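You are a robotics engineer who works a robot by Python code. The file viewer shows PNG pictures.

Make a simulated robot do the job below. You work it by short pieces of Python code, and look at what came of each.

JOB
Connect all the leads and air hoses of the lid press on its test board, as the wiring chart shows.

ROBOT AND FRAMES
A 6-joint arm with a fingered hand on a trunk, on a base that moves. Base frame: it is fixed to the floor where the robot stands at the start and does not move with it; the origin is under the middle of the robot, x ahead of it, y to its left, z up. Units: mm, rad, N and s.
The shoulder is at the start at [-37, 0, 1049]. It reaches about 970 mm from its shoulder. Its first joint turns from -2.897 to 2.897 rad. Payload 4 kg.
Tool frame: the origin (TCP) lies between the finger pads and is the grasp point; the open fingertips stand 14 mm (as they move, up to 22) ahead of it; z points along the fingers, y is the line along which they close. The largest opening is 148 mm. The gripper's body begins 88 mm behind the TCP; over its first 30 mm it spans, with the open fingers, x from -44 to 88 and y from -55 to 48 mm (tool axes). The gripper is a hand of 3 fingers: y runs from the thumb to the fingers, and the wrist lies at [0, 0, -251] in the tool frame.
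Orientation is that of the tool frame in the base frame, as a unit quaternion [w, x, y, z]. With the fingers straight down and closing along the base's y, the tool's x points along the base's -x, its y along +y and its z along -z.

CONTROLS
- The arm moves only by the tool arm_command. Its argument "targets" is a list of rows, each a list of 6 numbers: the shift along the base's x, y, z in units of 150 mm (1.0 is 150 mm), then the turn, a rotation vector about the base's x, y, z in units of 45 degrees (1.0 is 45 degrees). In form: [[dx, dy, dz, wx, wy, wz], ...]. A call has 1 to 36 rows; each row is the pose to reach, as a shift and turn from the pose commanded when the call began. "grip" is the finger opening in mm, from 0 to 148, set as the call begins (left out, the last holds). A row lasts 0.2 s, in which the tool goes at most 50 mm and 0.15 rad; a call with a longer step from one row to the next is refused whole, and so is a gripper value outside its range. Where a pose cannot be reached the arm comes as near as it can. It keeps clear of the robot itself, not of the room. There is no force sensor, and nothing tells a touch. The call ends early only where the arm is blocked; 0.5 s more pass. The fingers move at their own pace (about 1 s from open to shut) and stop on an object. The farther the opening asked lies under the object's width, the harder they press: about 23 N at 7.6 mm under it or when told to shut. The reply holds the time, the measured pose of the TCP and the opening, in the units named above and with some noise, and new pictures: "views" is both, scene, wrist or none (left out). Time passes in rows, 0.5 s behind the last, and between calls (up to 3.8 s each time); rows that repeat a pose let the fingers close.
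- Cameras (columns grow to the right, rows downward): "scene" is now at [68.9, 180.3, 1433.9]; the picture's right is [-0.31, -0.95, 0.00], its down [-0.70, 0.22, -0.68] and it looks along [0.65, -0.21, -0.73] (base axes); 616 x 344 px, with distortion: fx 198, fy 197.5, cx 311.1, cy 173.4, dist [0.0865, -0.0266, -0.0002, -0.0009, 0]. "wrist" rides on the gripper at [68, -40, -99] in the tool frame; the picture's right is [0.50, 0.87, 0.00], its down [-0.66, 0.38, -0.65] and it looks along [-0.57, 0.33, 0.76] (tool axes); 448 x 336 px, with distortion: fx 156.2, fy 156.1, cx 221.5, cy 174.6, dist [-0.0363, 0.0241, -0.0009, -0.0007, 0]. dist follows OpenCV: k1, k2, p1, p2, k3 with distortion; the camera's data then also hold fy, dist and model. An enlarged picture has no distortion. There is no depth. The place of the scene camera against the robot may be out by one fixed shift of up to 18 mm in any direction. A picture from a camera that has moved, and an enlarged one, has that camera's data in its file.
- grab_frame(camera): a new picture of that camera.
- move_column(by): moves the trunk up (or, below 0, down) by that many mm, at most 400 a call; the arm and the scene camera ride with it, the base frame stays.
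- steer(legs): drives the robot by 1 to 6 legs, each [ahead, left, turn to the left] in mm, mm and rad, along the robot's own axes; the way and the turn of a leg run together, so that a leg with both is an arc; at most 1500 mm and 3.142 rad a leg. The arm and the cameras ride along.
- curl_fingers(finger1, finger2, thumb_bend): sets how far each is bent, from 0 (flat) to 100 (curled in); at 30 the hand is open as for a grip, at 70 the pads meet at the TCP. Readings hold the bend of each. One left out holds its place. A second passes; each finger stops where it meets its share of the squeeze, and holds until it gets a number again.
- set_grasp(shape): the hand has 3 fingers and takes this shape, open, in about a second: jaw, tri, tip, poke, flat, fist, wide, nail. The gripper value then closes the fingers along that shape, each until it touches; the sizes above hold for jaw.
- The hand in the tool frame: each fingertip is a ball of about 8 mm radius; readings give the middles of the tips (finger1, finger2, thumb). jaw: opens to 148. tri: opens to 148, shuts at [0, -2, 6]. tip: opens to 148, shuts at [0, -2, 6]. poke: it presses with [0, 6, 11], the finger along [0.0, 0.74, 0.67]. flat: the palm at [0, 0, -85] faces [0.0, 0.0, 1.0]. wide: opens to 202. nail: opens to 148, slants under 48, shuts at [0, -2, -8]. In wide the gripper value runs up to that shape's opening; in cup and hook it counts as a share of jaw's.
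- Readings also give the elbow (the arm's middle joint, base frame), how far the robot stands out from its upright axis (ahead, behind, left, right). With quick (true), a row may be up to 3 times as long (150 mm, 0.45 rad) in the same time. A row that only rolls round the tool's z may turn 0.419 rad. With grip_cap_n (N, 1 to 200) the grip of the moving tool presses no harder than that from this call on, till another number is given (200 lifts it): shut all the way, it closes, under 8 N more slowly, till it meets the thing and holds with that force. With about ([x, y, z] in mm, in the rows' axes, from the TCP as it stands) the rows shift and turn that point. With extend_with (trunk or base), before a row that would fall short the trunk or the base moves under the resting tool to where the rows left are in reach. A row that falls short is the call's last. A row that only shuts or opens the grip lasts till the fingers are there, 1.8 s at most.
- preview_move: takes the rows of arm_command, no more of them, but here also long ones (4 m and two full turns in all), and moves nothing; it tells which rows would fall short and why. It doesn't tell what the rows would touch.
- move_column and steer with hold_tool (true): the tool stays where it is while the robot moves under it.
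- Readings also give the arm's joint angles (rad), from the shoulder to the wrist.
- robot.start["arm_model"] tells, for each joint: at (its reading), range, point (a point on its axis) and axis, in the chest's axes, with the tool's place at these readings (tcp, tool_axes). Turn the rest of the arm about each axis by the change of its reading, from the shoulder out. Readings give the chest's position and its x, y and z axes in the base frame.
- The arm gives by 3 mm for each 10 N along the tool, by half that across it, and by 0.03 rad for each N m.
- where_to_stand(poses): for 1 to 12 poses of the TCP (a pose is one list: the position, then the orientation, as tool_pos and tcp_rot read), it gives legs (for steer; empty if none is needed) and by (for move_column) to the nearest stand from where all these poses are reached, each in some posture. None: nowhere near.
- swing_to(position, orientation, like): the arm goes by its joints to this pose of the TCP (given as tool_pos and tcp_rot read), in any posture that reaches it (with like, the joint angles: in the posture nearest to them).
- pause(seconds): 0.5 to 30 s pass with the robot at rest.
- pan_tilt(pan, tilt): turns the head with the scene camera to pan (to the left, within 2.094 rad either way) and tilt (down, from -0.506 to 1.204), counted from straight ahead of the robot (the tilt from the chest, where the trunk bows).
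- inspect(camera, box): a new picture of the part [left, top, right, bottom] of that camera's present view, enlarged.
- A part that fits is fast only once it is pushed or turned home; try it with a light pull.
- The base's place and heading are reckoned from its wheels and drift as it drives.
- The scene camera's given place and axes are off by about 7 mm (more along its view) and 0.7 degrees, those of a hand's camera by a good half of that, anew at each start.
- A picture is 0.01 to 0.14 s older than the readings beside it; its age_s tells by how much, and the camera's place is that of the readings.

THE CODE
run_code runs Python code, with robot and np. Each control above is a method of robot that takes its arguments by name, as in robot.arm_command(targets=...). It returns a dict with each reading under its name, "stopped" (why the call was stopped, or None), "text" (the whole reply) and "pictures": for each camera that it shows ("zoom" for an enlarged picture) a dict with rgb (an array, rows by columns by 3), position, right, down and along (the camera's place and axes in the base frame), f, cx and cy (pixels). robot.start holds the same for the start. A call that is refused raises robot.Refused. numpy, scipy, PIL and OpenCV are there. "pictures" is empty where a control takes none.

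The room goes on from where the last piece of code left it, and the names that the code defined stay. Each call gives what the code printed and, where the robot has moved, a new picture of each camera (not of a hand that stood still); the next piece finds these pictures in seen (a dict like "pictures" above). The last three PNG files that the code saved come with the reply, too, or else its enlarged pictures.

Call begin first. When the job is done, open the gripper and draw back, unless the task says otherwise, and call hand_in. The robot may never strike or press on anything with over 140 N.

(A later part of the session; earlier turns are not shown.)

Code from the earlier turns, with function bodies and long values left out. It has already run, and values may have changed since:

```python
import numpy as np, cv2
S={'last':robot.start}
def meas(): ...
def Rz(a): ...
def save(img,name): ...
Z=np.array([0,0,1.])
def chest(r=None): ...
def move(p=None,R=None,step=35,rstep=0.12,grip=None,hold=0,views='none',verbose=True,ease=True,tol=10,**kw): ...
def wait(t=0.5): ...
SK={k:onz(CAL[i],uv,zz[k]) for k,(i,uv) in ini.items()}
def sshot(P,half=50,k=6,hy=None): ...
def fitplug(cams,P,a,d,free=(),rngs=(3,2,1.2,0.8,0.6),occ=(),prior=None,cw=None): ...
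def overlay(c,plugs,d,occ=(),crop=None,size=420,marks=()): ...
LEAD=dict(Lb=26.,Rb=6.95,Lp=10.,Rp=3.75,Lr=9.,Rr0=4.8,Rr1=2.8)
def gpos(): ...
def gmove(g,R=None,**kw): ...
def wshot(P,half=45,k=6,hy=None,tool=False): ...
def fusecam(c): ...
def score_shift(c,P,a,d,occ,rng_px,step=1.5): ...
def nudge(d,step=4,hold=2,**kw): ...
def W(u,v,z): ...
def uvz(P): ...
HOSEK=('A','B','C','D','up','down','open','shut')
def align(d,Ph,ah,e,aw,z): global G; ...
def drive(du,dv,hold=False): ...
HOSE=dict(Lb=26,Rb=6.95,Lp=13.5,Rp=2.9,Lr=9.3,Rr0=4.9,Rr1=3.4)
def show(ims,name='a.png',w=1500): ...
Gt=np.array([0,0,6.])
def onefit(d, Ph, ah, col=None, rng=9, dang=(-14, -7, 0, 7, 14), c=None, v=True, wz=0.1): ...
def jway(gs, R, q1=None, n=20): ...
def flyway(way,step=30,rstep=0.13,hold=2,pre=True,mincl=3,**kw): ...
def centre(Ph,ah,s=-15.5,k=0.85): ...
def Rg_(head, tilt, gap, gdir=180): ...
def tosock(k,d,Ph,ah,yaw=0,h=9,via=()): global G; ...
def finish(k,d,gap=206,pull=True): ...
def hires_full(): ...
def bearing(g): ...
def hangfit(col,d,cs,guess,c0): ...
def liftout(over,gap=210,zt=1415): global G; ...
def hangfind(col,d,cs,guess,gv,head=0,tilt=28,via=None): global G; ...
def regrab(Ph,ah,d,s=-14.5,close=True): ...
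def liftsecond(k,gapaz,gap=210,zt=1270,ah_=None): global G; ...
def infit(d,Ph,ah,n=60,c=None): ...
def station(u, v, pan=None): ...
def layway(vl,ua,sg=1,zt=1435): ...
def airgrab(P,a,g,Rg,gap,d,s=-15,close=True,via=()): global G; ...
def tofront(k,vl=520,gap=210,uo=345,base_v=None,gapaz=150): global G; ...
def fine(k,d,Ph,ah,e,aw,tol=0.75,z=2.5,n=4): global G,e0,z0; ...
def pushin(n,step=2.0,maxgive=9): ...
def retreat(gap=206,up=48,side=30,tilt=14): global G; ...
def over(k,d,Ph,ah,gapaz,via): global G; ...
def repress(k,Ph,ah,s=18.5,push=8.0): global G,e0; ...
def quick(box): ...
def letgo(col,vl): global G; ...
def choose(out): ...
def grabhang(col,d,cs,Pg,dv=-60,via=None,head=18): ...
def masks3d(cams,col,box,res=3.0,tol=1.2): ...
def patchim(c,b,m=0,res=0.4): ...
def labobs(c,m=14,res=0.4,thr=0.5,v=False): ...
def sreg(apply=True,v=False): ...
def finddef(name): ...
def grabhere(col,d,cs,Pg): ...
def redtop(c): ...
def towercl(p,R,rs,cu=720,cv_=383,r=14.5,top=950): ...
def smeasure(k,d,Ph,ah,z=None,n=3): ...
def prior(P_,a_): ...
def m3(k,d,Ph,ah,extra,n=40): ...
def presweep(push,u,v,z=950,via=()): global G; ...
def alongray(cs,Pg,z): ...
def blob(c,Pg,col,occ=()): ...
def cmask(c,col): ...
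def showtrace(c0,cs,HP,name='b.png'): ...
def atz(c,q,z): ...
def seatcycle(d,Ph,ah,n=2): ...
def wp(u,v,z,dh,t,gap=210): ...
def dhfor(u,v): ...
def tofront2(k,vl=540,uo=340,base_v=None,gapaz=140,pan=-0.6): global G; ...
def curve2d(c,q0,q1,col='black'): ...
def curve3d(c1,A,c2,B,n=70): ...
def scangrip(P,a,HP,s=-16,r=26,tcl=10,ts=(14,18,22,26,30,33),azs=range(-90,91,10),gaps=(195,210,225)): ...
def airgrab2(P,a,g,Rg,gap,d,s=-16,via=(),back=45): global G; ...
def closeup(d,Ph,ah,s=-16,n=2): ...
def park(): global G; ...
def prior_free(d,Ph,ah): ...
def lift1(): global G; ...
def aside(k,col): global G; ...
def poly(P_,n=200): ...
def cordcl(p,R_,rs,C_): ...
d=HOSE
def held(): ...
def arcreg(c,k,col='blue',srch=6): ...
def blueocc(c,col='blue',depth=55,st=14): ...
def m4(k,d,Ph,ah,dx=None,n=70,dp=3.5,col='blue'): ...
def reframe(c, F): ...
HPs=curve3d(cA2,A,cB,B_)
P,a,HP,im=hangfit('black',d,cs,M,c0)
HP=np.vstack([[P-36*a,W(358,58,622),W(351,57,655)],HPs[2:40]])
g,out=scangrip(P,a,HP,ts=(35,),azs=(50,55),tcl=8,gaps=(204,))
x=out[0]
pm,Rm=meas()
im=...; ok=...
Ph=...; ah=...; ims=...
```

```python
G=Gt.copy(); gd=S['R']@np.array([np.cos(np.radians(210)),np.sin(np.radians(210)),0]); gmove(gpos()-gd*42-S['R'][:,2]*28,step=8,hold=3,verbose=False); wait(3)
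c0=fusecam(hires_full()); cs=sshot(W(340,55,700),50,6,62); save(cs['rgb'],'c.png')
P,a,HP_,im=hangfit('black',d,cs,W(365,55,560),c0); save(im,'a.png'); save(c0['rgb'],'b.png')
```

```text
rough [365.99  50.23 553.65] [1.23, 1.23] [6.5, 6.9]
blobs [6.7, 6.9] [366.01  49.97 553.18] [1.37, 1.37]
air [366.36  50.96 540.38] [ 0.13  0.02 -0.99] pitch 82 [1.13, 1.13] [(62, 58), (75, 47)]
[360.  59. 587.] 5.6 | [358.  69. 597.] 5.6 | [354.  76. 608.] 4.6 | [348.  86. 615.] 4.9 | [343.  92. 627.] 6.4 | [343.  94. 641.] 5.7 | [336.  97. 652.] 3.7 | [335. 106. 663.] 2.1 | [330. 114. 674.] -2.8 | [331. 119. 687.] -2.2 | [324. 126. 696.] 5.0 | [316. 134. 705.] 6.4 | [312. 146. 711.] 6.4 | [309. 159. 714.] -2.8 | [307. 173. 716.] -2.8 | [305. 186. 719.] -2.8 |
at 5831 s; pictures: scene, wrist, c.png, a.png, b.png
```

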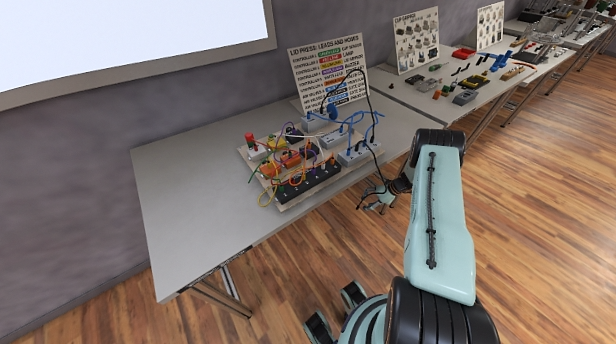

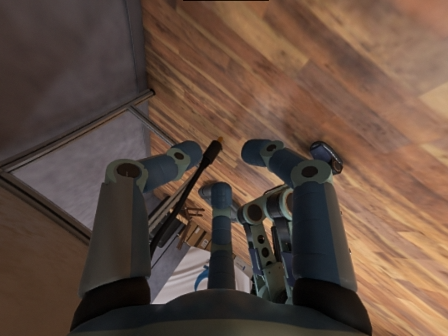

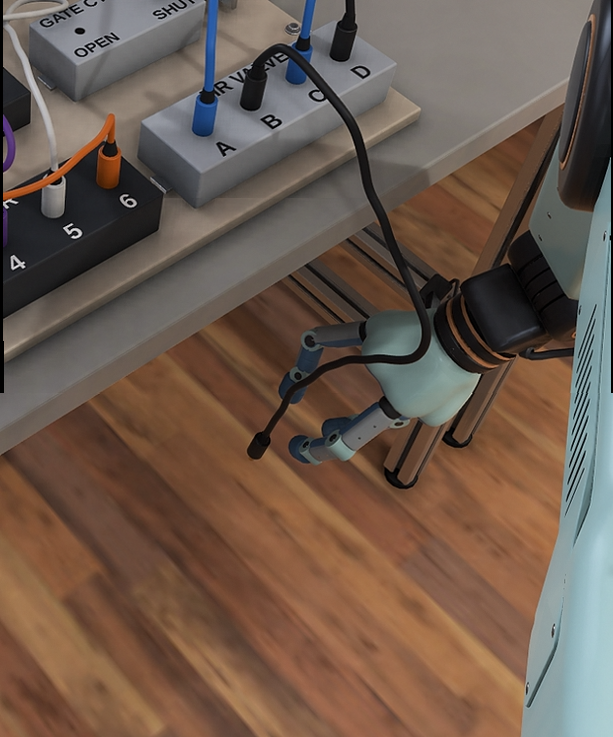

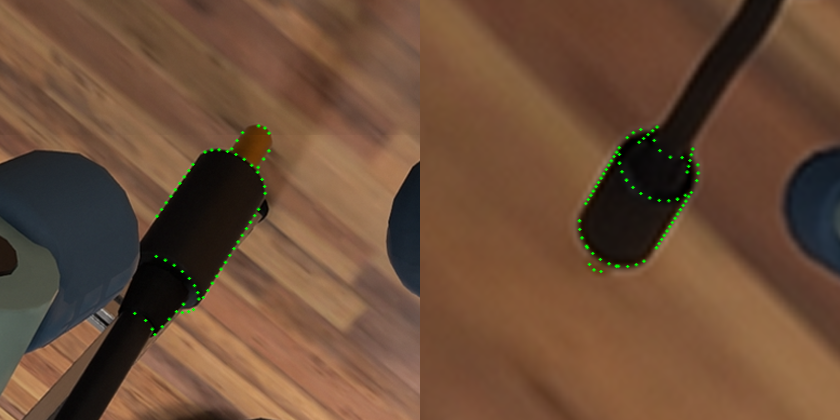

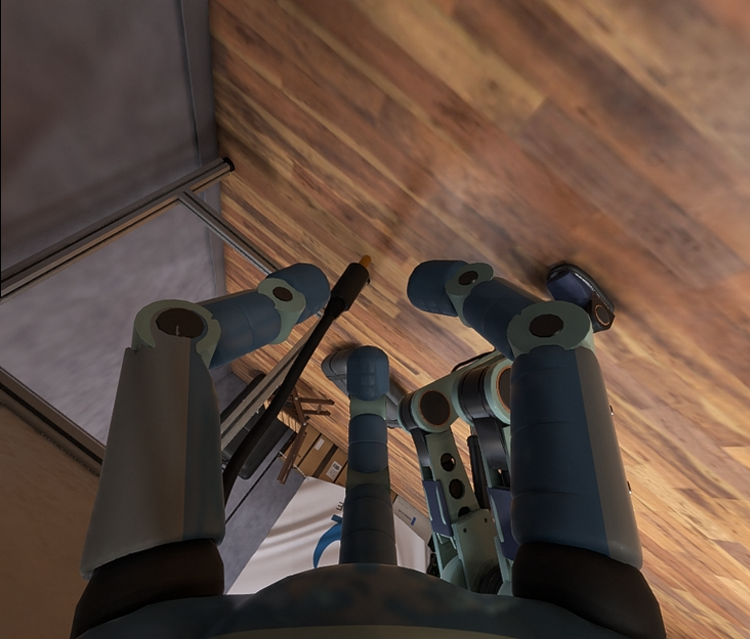

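```python
g=P-14*a
Ph,ah,im,ok=airgrab2(P,a,g,x[-1],x[5],d,s=-14,back=35); ims=[im]; print(ok)
if ok: Ph,ah,i2=closeup(d,Ph,ah,s=-15,n=3); ims+=i2
show(ims)
```

```text
way margin 0.67 j2min 1.29 (49.0, 'table', 'wrist') q [0.95 1.39 0.   1.22 1.   0.91 1.35] | every row is in reach 
one [ 4.8  5.7 21.6] [0.44 0.24 0.87] th 60 at tips: s -18.0 [-3.2  1.4] [(79, 72)] sc 7.8
one [ 6.4  2.8 17.7] [0.44 0.24 0.87] th 60 at tips: s -13.5 [ 0.4 -0.4] [(79, 71)] sc 7.9
True
[[10.5, 6.4, 5.2], [-10.4, 5.5, 5.4], [0.2, -11.5, 5.4]]
in hand [ 1.2  2.  18.4] [0.25 0.16 0.96] th 73 s [ -9.6 -14.8 -14.8] [(37, 29)] [5.0, 4.9, 2.8, 2.7] [[10.5, 6.4, 5.2], [-10.4, 5.5, 5.4], [0.2, -11.5, 5.4]]
in hand [ 0.2  2.3 19.9] [0.24 0.12 0.96] th 75 s [-12.1 -16.2 -16.2] [(36, 31)] [4.9, 4.9, 4.9, 3.7] [[10.0, 5.2, 4.6], [-9.2, 5.2, 5.1], [-0.2, -12.6, 5.0]]
in hand [-0.2  2.4 20.2] [0.17 0.07 0.98] th 79 s [-12.7 -16.2 -16.3] [(38, 32)] [5.0, 4.4, 3.9, 3.6] [[11.0, 5.5, 5.0], [-9.5, 5.8, 5.1], [0.7, -11.1, 4.4]]
in hand [-0.5  2.  20.5] [0.15 0.04 0.99] th 81 s [-12.9 -16.8 -16.3] [(44, 37)] [5.0, 4.8, 4.8, 3.2] [[9.7, 5.6, 5.8], [-10.6, 6.1, 5.0], [-0.1, -12.6, 4.5]]
[4.48 9.04 4.32]
at 5859 s; pictures: scene, wrist, a.png
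```

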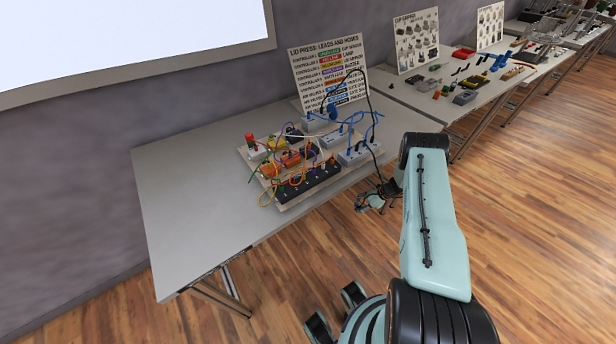

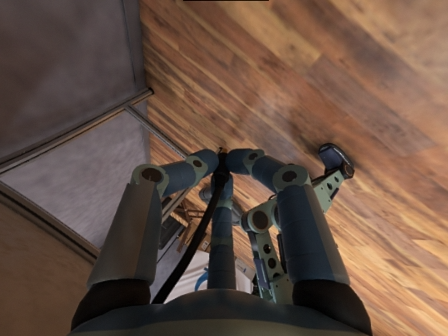

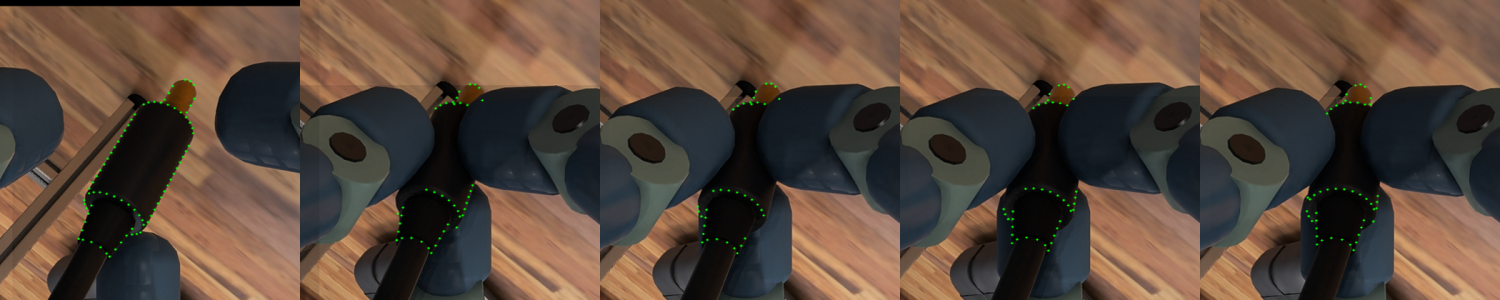

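```python
G=Gt.copy(); R_=S['R']
flyway([(W(320,35,590),R_),(W(285,25,730),R_)],step=24,hold=0,verbose=False); held()
b0=bearing(W(310,40,0))
flyway(jway([W(278,25,880),W(310,45,1080)],Rg_(b0,17,210,115)),step=28,hold=0,verbose=False); held()
g=W(450,115,1220); flyway(jway([g],Rg_(bearing(g),28,210,145-bearing(g))),step=26,hold=1,verbose=False); held()
k='open'; sreg(); Ph,ah,im=infit(d,Ph,ah); save(im,'a.png')
cs=sshot(SK[k]+[0,0,50],60,6,50); save(cs['rgb'],'b.png'); cw=wshot(SK[k]+[0,0,50],110,4,100); save(cw['rgb'],'c.png')
```

```text
way margin 0.80 j2min 0.90 (44.7, 'table', 'f3') q [1.11 0.9  0.   1.69 0.88 0.99 1.32] | every row is in reach 
way margin 0.68 j2min -0.03 (30.4, 'table', 'f3') q [ 0.89 -0.03  0.    1.87  0.2   0.9   2.01] | every row is in reach 
way margin 0.70 j2min -0.06 (175.4, 'PB', 'f3') q [ 0.62 -0.04  0.    1.49  0.16  1.05  1.  ] | every row is in reach 
sreg 11 [-0.03 -0.03] rot 0.0 res [0.2 0.3 0.1 0.1 0.  0.1 0.2 0.1 0.3 0.4 0.5]
in hand [-0.1  1.3 19.2] [0.07 0.05 1.  ] th 85 s [-14.7 -16.1 -15.4] [(40, 31)] [4.2, 4.2, 3.6, 2.7] [[10.6, 7.0, 3.4], [-9.8, 5.9, 3.5], [-0.1, -12.6, 4.5]]
at 5875 s; pictures: scene, wrist, a.png, b.png, c.png
```

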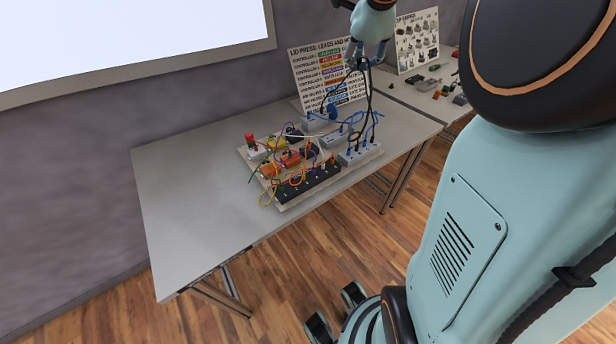

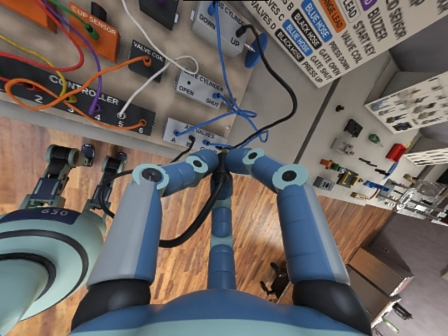

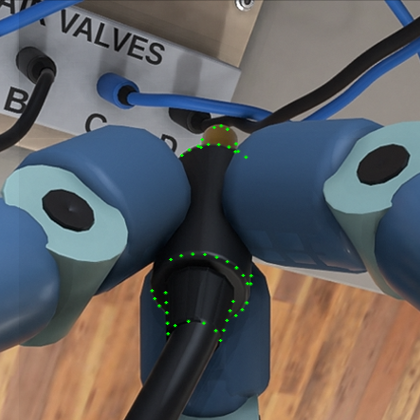

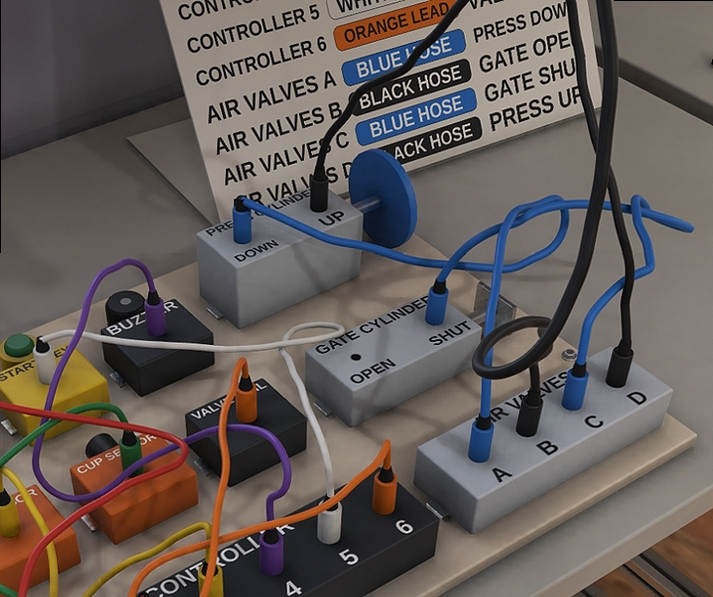

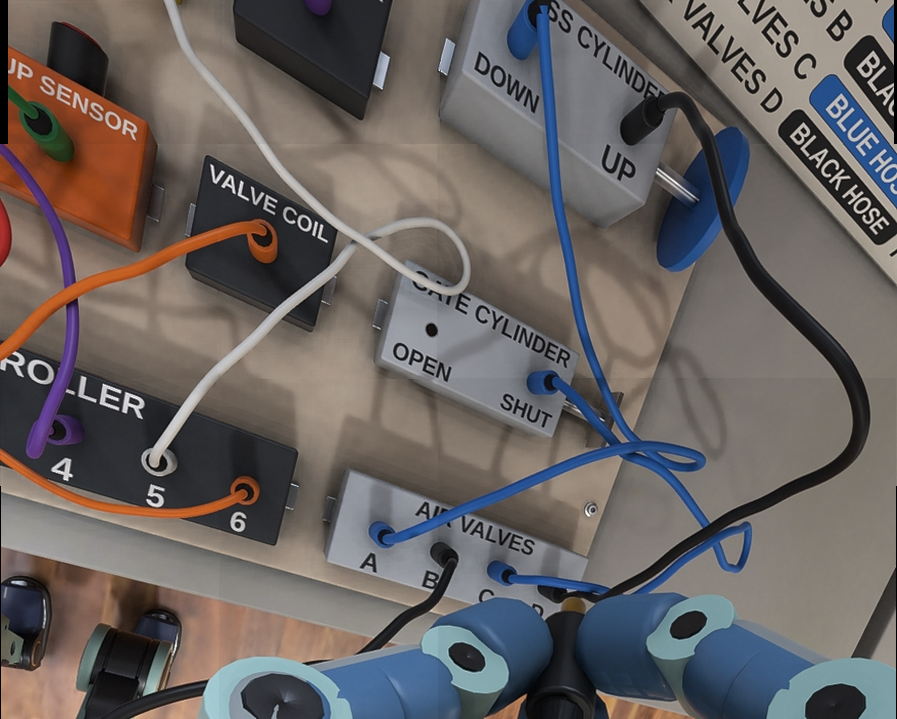

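```python
G=Gt.copy(); g=W(510,115,1190); flyway(jway([g],Rg_(bearing(g),25,210,155-bearing(g))),step=26,hold=0,verbose=False)
drive(60,-20,hold=True); sreg(); held()
over(k,d,Ph,ah,163,[W(545,113,1080)]); held()
Ph,ah,e,aw,im=tosock(k,d,Ph,ah,yaw=0); save(im,'a.png')
cs=sshot(SK[k]+[0,0,50],60,6,50); save(cs['rgb'],'b.png')
```

```text
way margin 0.92 j2min -0.03 (250.2, 'PA', 'f2') q [0.54 0.13 0.   1.33 0.13 1.09 0.91] | every row is in reach 
None ['robot x, y, heading: [161.5, 337.5, -0.244]']
chest [  12.53  373.87 1059.  ] tool [ 508.68  114.88 1194.9 ]
sreg 11 [ 0.3 -1.3] rot -1.1 res [0.3 0.3 0.2 0.3 0.3 0.2 0.2 0.2 0.1 0.3 0.6]
way margin 0.65 j2min -0.03 (76.0, 'Pshut', 'f2') q [0.47 0.52 0.   1.19 0.08 1.36 0.83] | every row is in reach 
at [563.47 111.26 970.61] err [ 1.64  0.19 -2.69] grip 12.4 q [0.47 0.53 0.   1.18 0.08 1.36 0.83]
seat clearance [(4.4, 'gate', 'f1'), (34.5, 'Pshut', 'f2'), (41.3, 'board', 'f1')]
TIP [ 4.02  1.86 10.02] axis [-0.02  0.04 -1.  ] [(43, 32), (34, 13)] sc [8.3, 8.3, 8.1, 7.8] alt tips [[4.1, 2.2, 10.1], [4.3, 2.0, 10.2]] s -12.6
at 5889 s; pictures: scene, wrist, a.png, b.png
```

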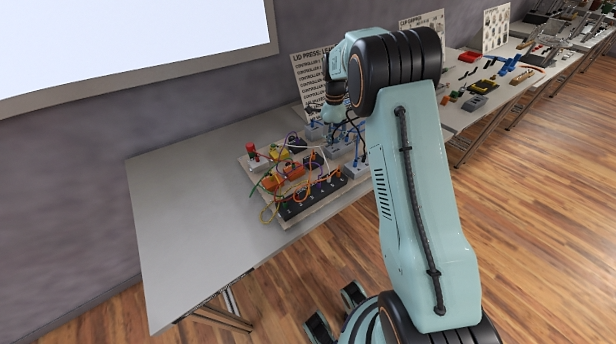

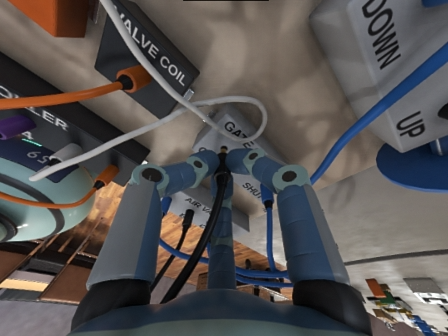

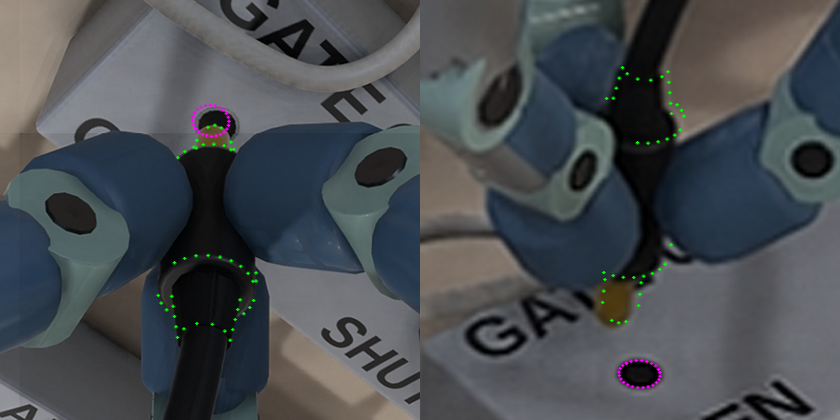

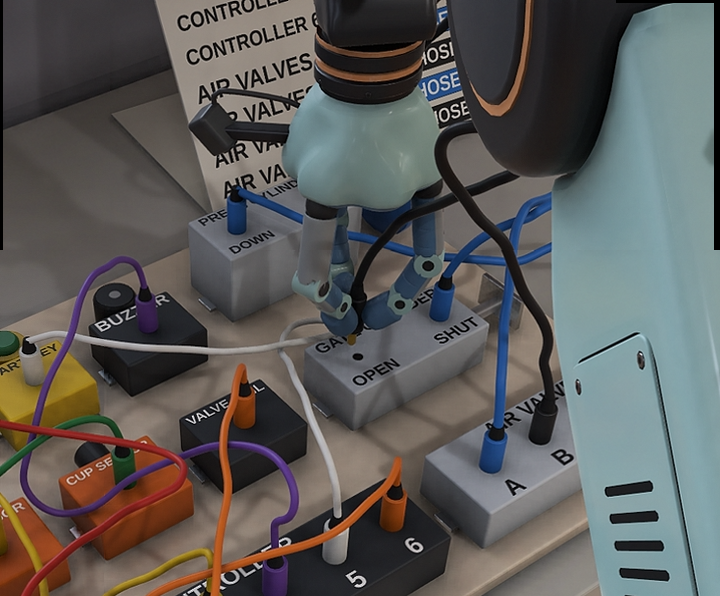

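```python
Ph,ah,e,aw,im,dx=m4(k,d,Ph,ah,dp=2,n=40)
align(d,Ph,ah,e,aw,4.0); wait(0.5)
for i in range(3):
    Ph,ah,e,aw,im,dx=m4(k,d,Ph,ah,dp=1.5,n=30)
    if np.hypot(*e[:2])<0.7: break
    nudge(-e*[0.85,0.85,1]+[0,0,3.5],step=3,hold=4)
save(im,'a.png')
```

```text
arc (np.float32(1893.1296), np.float64(0.5), np.float64(-1.5), 32)
9.1 [ 3.2  3.  10.1] [-0.03  0.03 -1.  ] [(43, 31), (40, 14)] | 8.7 [ 3.8  3.8 10.3] [-0.02  0.05 -1.  ] [(43, 32), (39, 21)] | 8.7 [ 3.9  3.8 10.2] [-0.02  0.05 -1.  ] [(42, 28), (40, 21)] | 8.4 [ 3.6  4.1 10.5] [-0.02  0.05 -1.  ] [(42, 30), (40, 19)] | ['open', array([0.3, 0.1, 0.2])] [ 0.8  0.8 17.3]
arc (np.float32(1823.2179), np.float64(0.75), np.float64(-1.75), 38)
8.5 [-1.3  1.2  4.7] [-0.    0.02 -1.  ] [(41, 24), (39, 21)] | 8.3 [-1.2  1.   4.6] [ 0.    0.01 -1.  ] [(41, 25), (40, 22)] | 8.1 [-1.1  0.6  4.3] [ 0. -0. -1.] [(44, 32), (40, 21)] | 7.7 [ 0.4 -0.2  3.6] [ 0.04 -0.02 -1.  ] [(39, 30), (38, 23)] | ['open', array([0.4, 0. , 0.2])] [ 1.3  0.1 16. ]
arc (np.float32(1734.0302), np.float64(-1.0), np.float64(-2.5), 32)
9.2 [-0.5 -0.2  2.7] [-0.01 -0.01 -1.  ] [(39, 28), (39, 20)] | 8.7 [ 0.2 -0.1  2.4] [ 0.01 -0.01 -1.  ] [(42, 29), (40, 18)] | 8.4 [-0.5 -0.1  2.6] [ 0.   -0.01 -1.  ] [(40, 27), (40, 17)] | 8.1 [-0.5 -0.1  2.8] [-0.01 -0.01 -1.  ] [(42, 27), (39, 24)] | ['open', array([0.3, 0.1, 0.1])] [ 0.9  0.3 16.9]
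at 5893 s; pictures: scene, wrist, a.png
```

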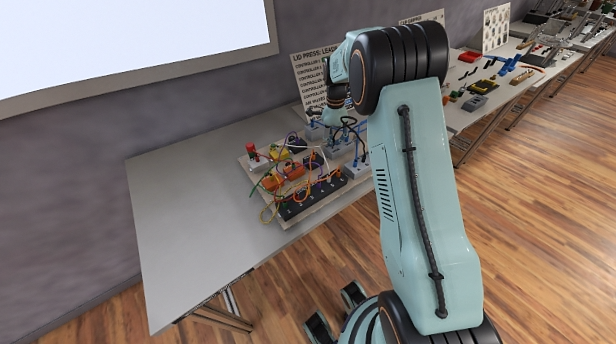

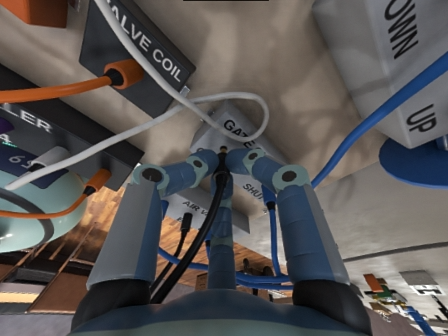

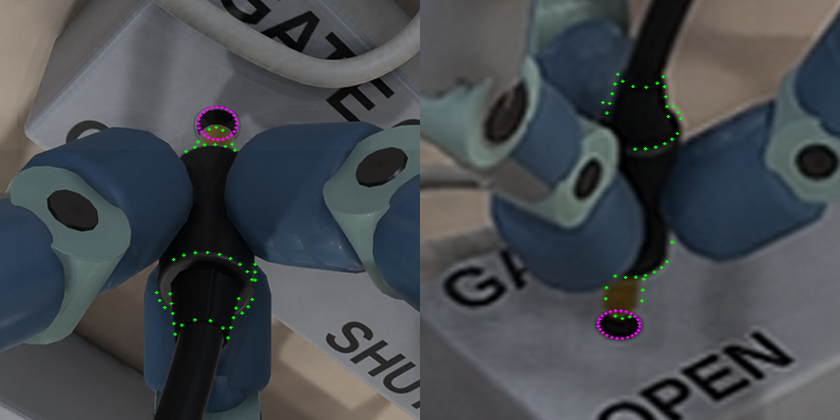

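```python
ms=[meas()[0]]
for j in range(2): wait(0.5); ms.append(meas()[0])
pm=np.mean(ms,0); e0=pm-S['p']; z0=pm[2]-e[2]
ok=pushin(15,2.0,7.5)
c=sshot(SK[k]+[0,0,18],42,6,26); save(c['rgb'],'a.png')
```

```text
depth/give -1.4/0.7 -0.4/1.7 2.5/0.8 2.8/2.5 5.8/1.5 7.2/2.1 9.1/2.2 9.4/3.9 9.7/5.6 11.6/5.7 13.6/5.7 14.1/7.2 14.2/9.1 side [2.5 0. ] [[10.8, 5.4, 4.2], [-10.1, 6.1, 3.5], [0.5, -11.2, 3.6]]
at 5911 s; pictures: scene, wrist, a.png
```

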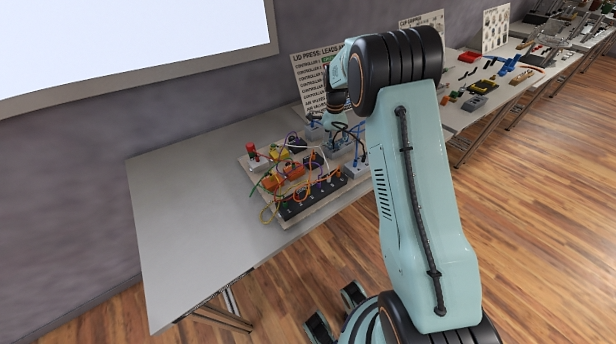

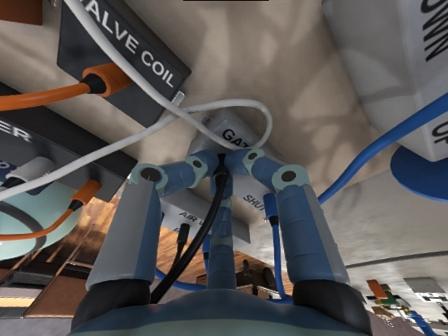

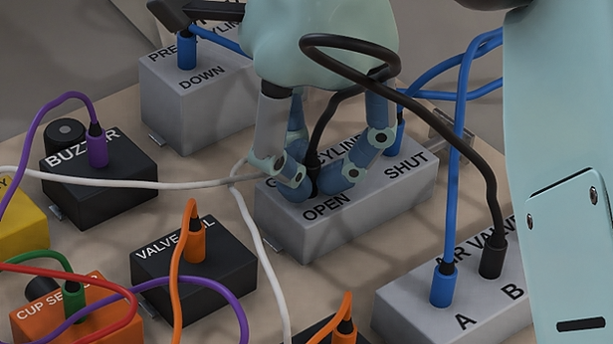

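```python
repress(k,Ph,ah,s=18.5,push=8)
im=finish(k,d,gap=210); save(im,'a.png')
cs=sshot(W(520,80,950),70,5,60); save(cs['rgb'],'b.png')
```

```text
repress [[10.8, 6.6, 6.0], [-9.8, 5.2, 4.9], [-0.1, -11.5, 5.6]] 0.4/1.6 0.6/3.4 0.8/5.2 0.4/7.6 0.6/9.4
relaxed 0.0 pulled 0.5 pressed 0.7 [[10.8, 5.1, 4.9], [-9.9, 6.2, 5.6], [0.6, -11.8, 4.8]]
way margin 0.85 j2min 0.48 (3.0, 'Popen', 'f1') q [0.48 0.48 0.   1.35 0.09 1.15 0.81] | 
way margin 0.64 j2min 0.50 (54.8, 'Popen', 'f3') q [0.47 0.53 0.   1.08 0.08 1.37 0.84] | 
seat open shoulder over top -0.5 [(73, 45)] []
at 5937 s; pictures: scene, wrist, a.png, b.png
```

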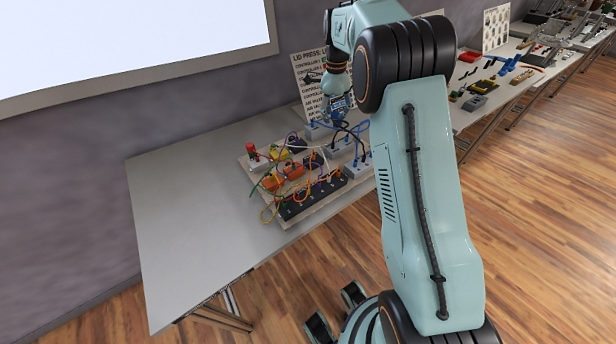

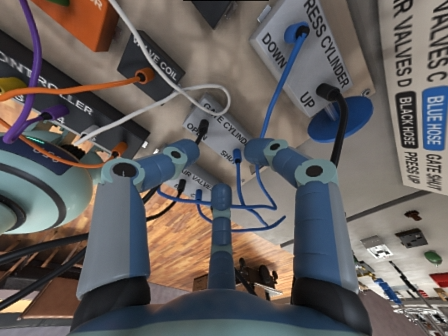

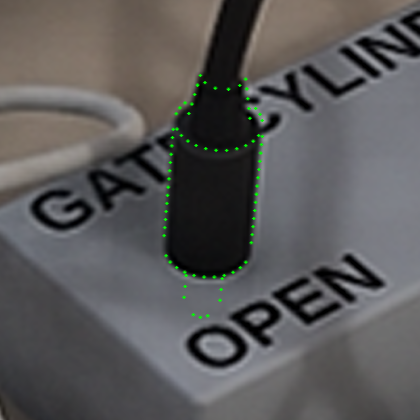

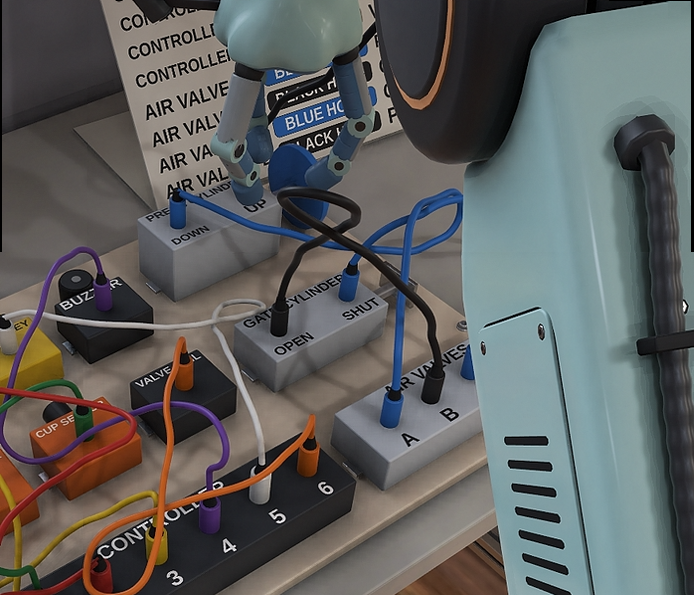

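```python
G=Gt.copy(); g=W(610,130,1220)
flyway(jway([W(600,110,1120),g],Rg_(bearing(g),40,210,163-bearing(g))),step=25,hold=0,verbose=False)
g=W(520,640,1230); flyway(jway([W(620,380,1240),g],Rg_(bearing(g),40,210,170)),step=35,hold=1,verbose=False)
c=sshot(W(560,200,930),100,4,70); save(c['rgb'],'a.png')
```

```text
way margin 0.65 j2min 0.02 (89.3, 'Popen', 'f3') q [0.45 0.02 0.   1.49 0.14 0.78 0.84] | every row is in reach 
way margin 0.88 j2min -0.18 (264.3, 'Pdown', 'f3') q [-0.64 -0.15  0.    1.69 -0.21  0.77  1.39] | every row is in reach
at 5944 s; pictures: scene, wrist, a.png
```

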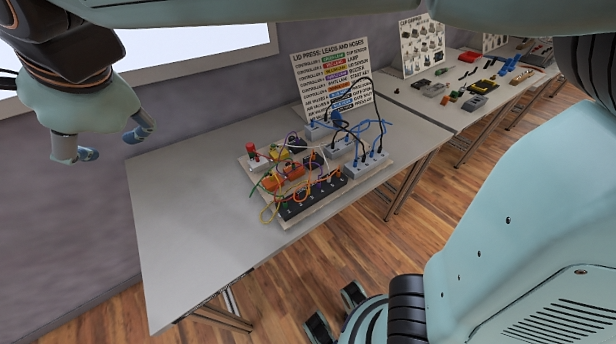

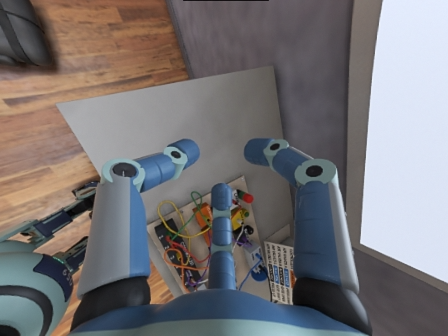

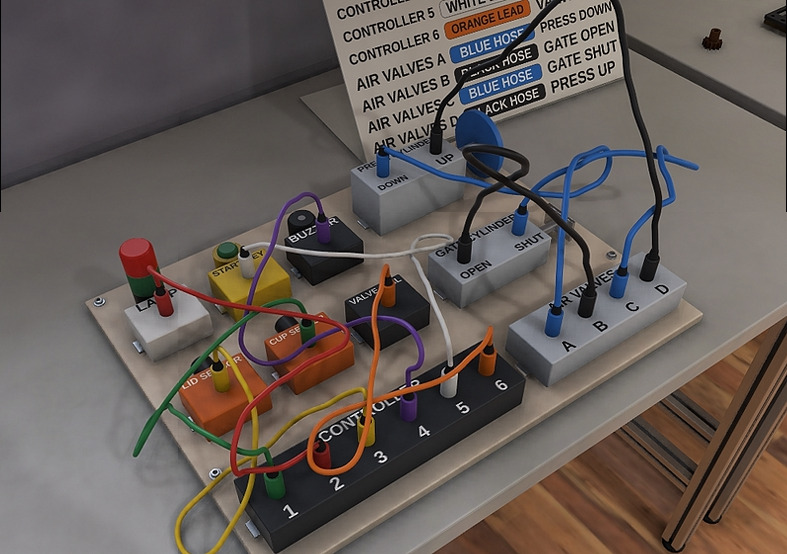

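```python
sreg()
def allseats():
    out={}; ims=[]
    for k_ in SK:
        d_=HOSE if k_ in HOSEK else LEAD; c1=sshot(SK[k_]+[0,0,15],30,6,24); best=None
        for h in (0,2.5,5):
            Pm=SK[k_]+[0,0,h]
            P_,a_,_,info=fitplug([c1],Pm,-Z,d_,prior=lambda P_,a_:list((P_-Pm)[:2]*3)+list(a_[:2]*30),rngs=(2,1.5,1.0,0.7)); v_=score_shift(c1,P_,a_,d_,(),0)[0]
            if best is None or v_>best[0]: best=(v_,P_,a_,info)
        out[k_]=(round(float((best[1]-SK[k_])[2]),1),round(float(best[0]),1))
        im=cv2.resize(overlay(c1,[(SK[k_],-Z)],d_,crop=30),(250,250)); cv2.putText(im,k_,(5,20),cv2.FONT_HERSHEY_SIMPLEX,0.7,(255,255,0),2); ims.append(im)
    print(out); save(np.vstack([np.hstack(ims[i:i+5]) for i in range(0,20,5)]),'a.png'); return out
o1=allseats()
```

```text
sreg 11 [-0.   -0.06] rot -0.1 res [0.3 0.3 0.2 0.3 0.3 0.2 0.2 0.1 0.1 0.3 0.5]
{'C': (0.5, 6.8), 'B': (-1.2, 6.5), 'A': (-0.3, 6.9), 'c6': (-0.1, 6.6), 'c5': (0.3, 5.4), 'c4': (-0.2, 5.2), 'shut': (1.0, 6.9), 'open': (-0.6, 6.6), 'coil': (0.0, 5.8), 'cup': (-0.7, 4.9), 'up': (-0.0, 6.1), 'down': (-0.2, 6.3), 'buzz': (0.8, 5.7), 'key': (-0.5, 6.3), 'c3': (-1.0, 5.8), 'c2': (-2.6, 5.8), 'c1': (-1.8, 5.4), 'lid': (-2.2, 5.4), 'lamp': (-0.8, 6.1), 'D': (0.1, 6.8)}
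at 5944 s; pictures: a.png
```

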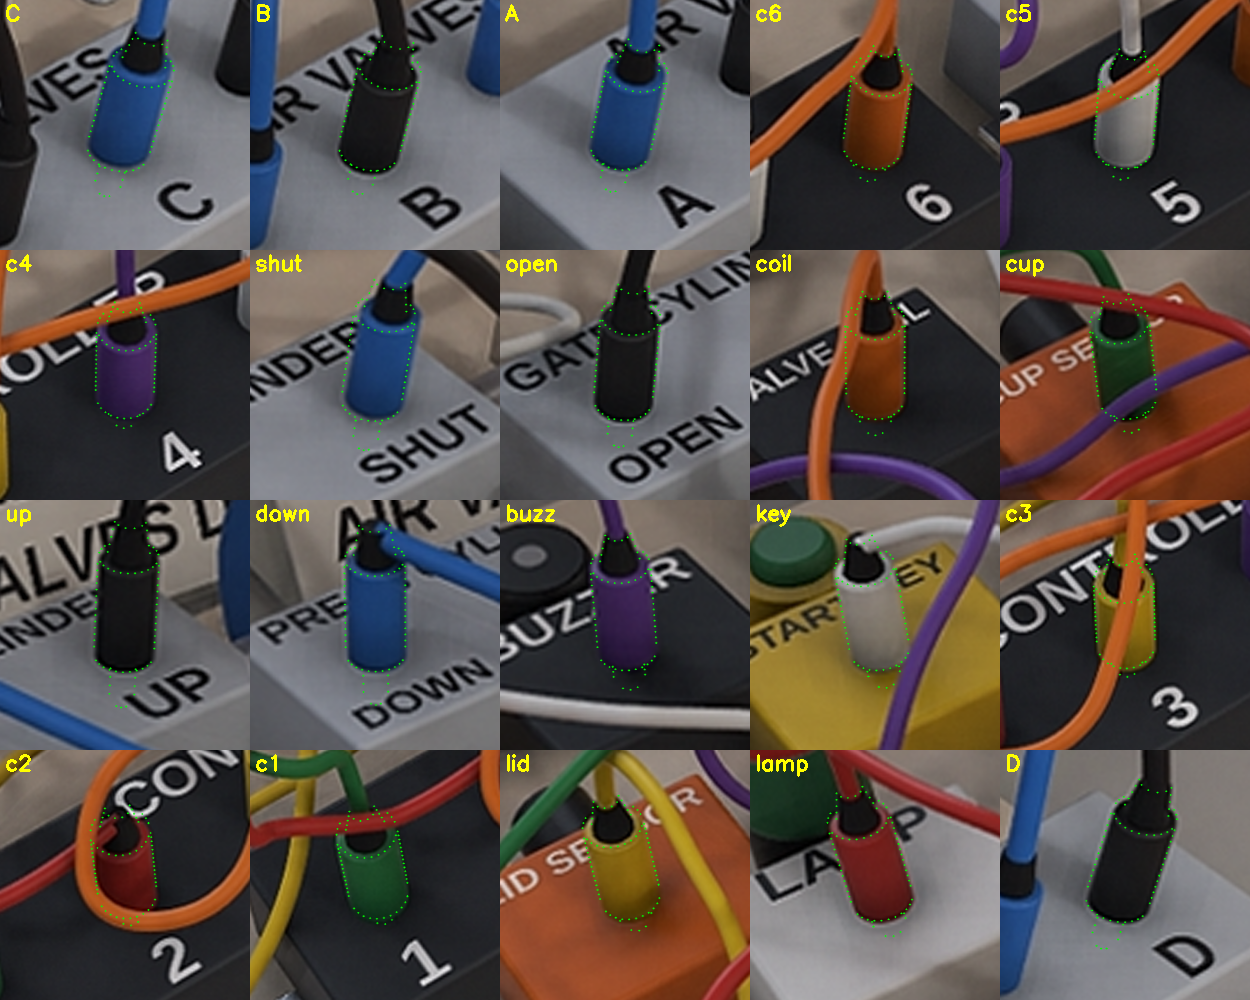

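```python
station(-60,120,-0.15)
G=Gt.copy(); sh=uvz(chest()[0]); g=W(sh[0]+330,sh[1]+380,1230)
flyway(jway([g],Rg_(bearing(g),40,210,170)),step=30,hold=1,verbose=False); move(grip=100,hold=4,verbose=False)
o2=allseats()
c=sshot(W(870,-140,985),62,6,48); save(c['rgb'],'b.png')
c=sshot(W(560,190,930),105,4,70); save(c['rgb'],'c.png')
```

```text
sreg 11 [ 3.48 -4.43] rot 3.3 res [0.1 0.1 0.3 0.2 0.1 0.1 0.2 0.2 0.2 0.7 0.8]
chest [ -68.91  128.22 1058.7 ]
way margin 0.70 j2min -0.27 (272.4, 'Pc2', 'f2') q [-1.13 -0.27  0.    1.86 -0.35  0.79  1.51] | every row is in reach 
{'C': (0.7, 6.9), 'B': (-0.8, 6.7), 'A': (-0.3, 7.5), 'c6': (-0.3, 7.2), 'c5': (-0.1, 5.7), 'c4': (0.1, 5.0), 'shut': (0.4, 6.9), 'open': (-0.2, 6.5), 'coil': (0.1, 6.8), 'cup': (3.8, 4.0), 'up': (0.0, 0.0), 'down': (0.0, 0.0), 'buzz': (0.4, 4.4), 'key': (0.4, 3.9), 'c3': (-0.8, 6.9), 'c2': (-0.2, 5.7), 'c1': (-1.2, 4.9), 'lid': (-1.4, 5.5), 'lamp': (-0.3, 4.8), 'D': (-0.4, 7.1)}
at 5953 s; pictures: scene, wrist, a.png, b.png, c.png
```

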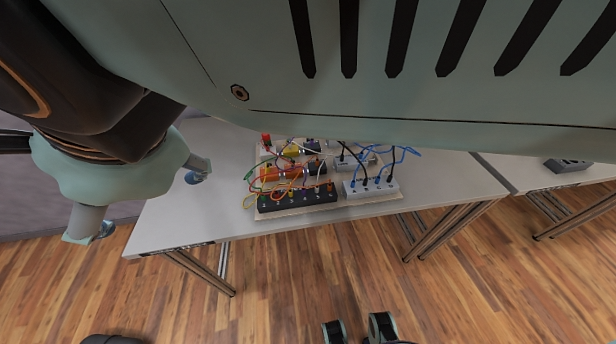

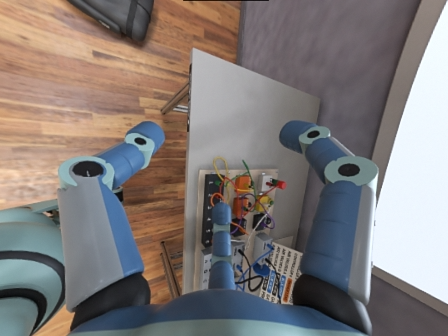

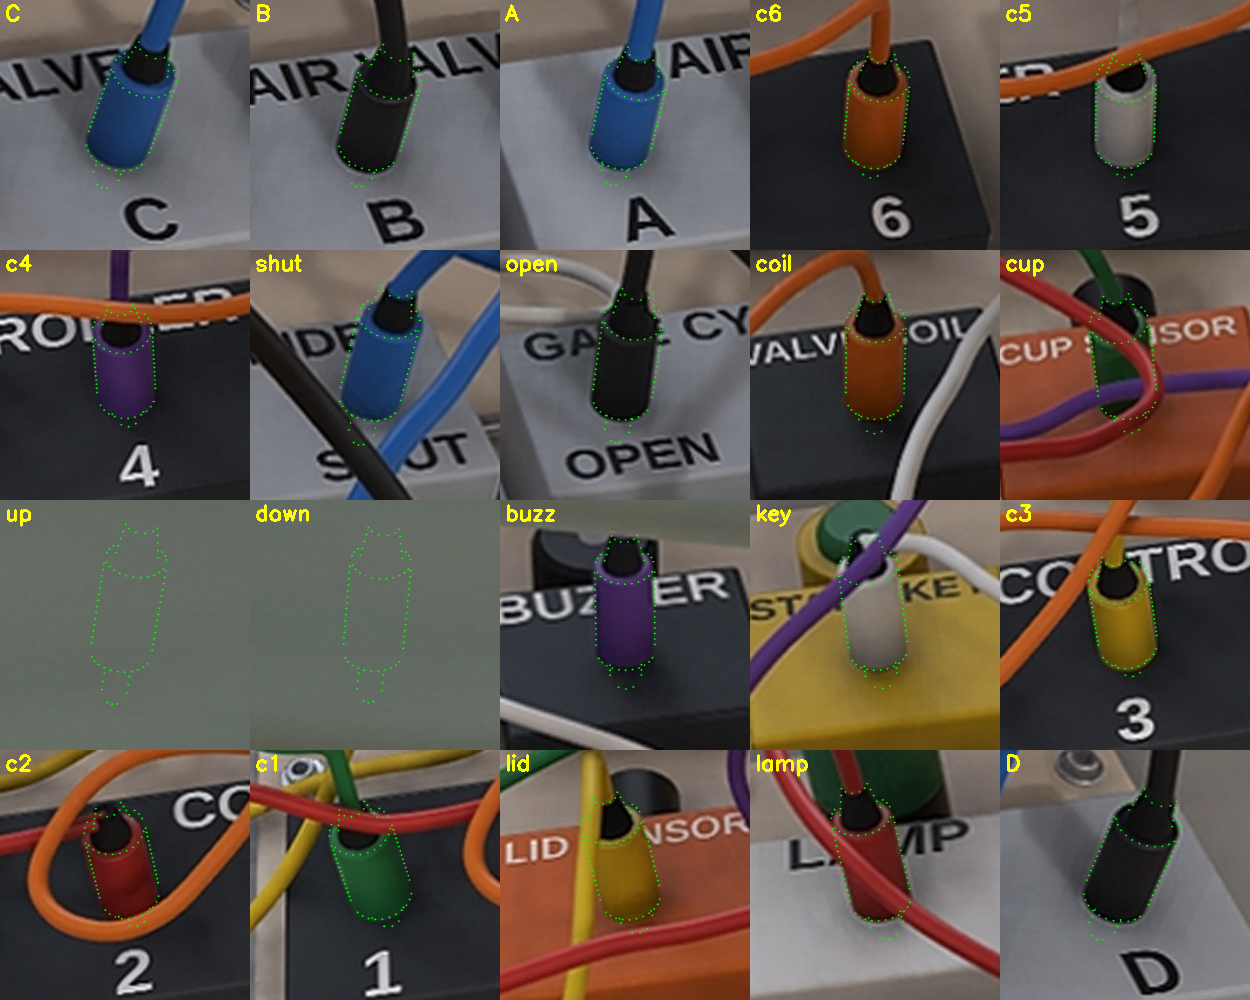

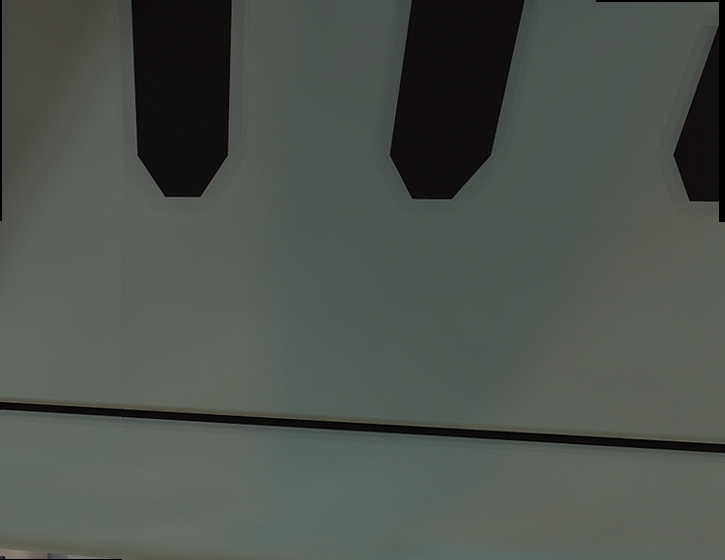

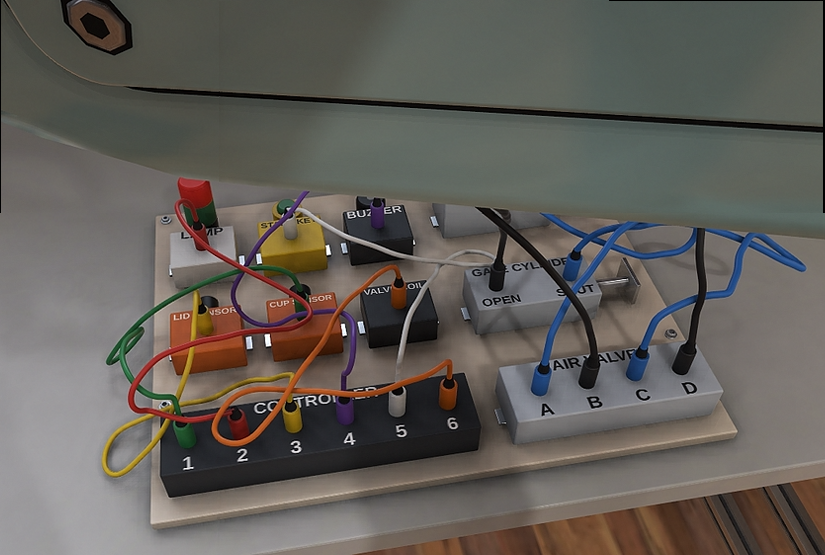

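```python
G=Gt.copy(); sh=uvz(chest()[0]); g=W(sh[0]+250,sh[1]-470,1230)
flyway(jway([W(sh[0]+480,sh[1]+200,1290),W(sh[0]+500,sh[1]-50,1300),W(sh[0]+420,sh[1]-300,1290),g],Rg_(bearing(g),35,210,170)),step=35,hold=1,verbose=False)
c=sshot(W(870,-140,985),62,6,48); save(c['rgb'],'b.png')
c=sshot(W(560,190,950),105,4,75); save(c['rgb'],'c.png')
station(-70,640,-0.65)
o3=allseats()
```

```text
way margin 0.72 j2min -0.29 (303.2, 'Pc1', 'f2') q [ 1.29 -0.1   0.    1.69  0.31  0.91  0.98] | every row is in reach 
sreg 9 [ 0.7  13.13] rot 1.6 res [0.1 0.3 0.2 0.  0.2 0.1 0.  0.1 0.3]
chest [ -55.21  647.2  1058.5 ]
{'C': (1.0, 6.6), 'B': (-0.5, 6.4), 'A': (-0.6, 6.6), 'c6': (-0.1, 6.4), 'c5': (0.2, 5.7), 'c4': (-0.0, 5.0), 'shut': (1.0, 6.7), 'open': (-0.5, 6.5), 'coil': (-0.0, 4.8), 'cup': (0.3, 5.6), 'up': (0.4, 6.4), 'down': (-0.5, 6.2), 'buzz': (7.1, 5.0), 'key': (3.9, 4.6), 'c3': (1.3, 5.3), 'c2': (-2.2, 4.2), 'c1': (-1.8, 5.3), 'lid': (1.9, 5.1), 'lamp': (-0.4, 6.7), 'D': (0.1, 6.6)}
at 5967 s; pictures: scene, wrist, b.png, c.png, a.png
```

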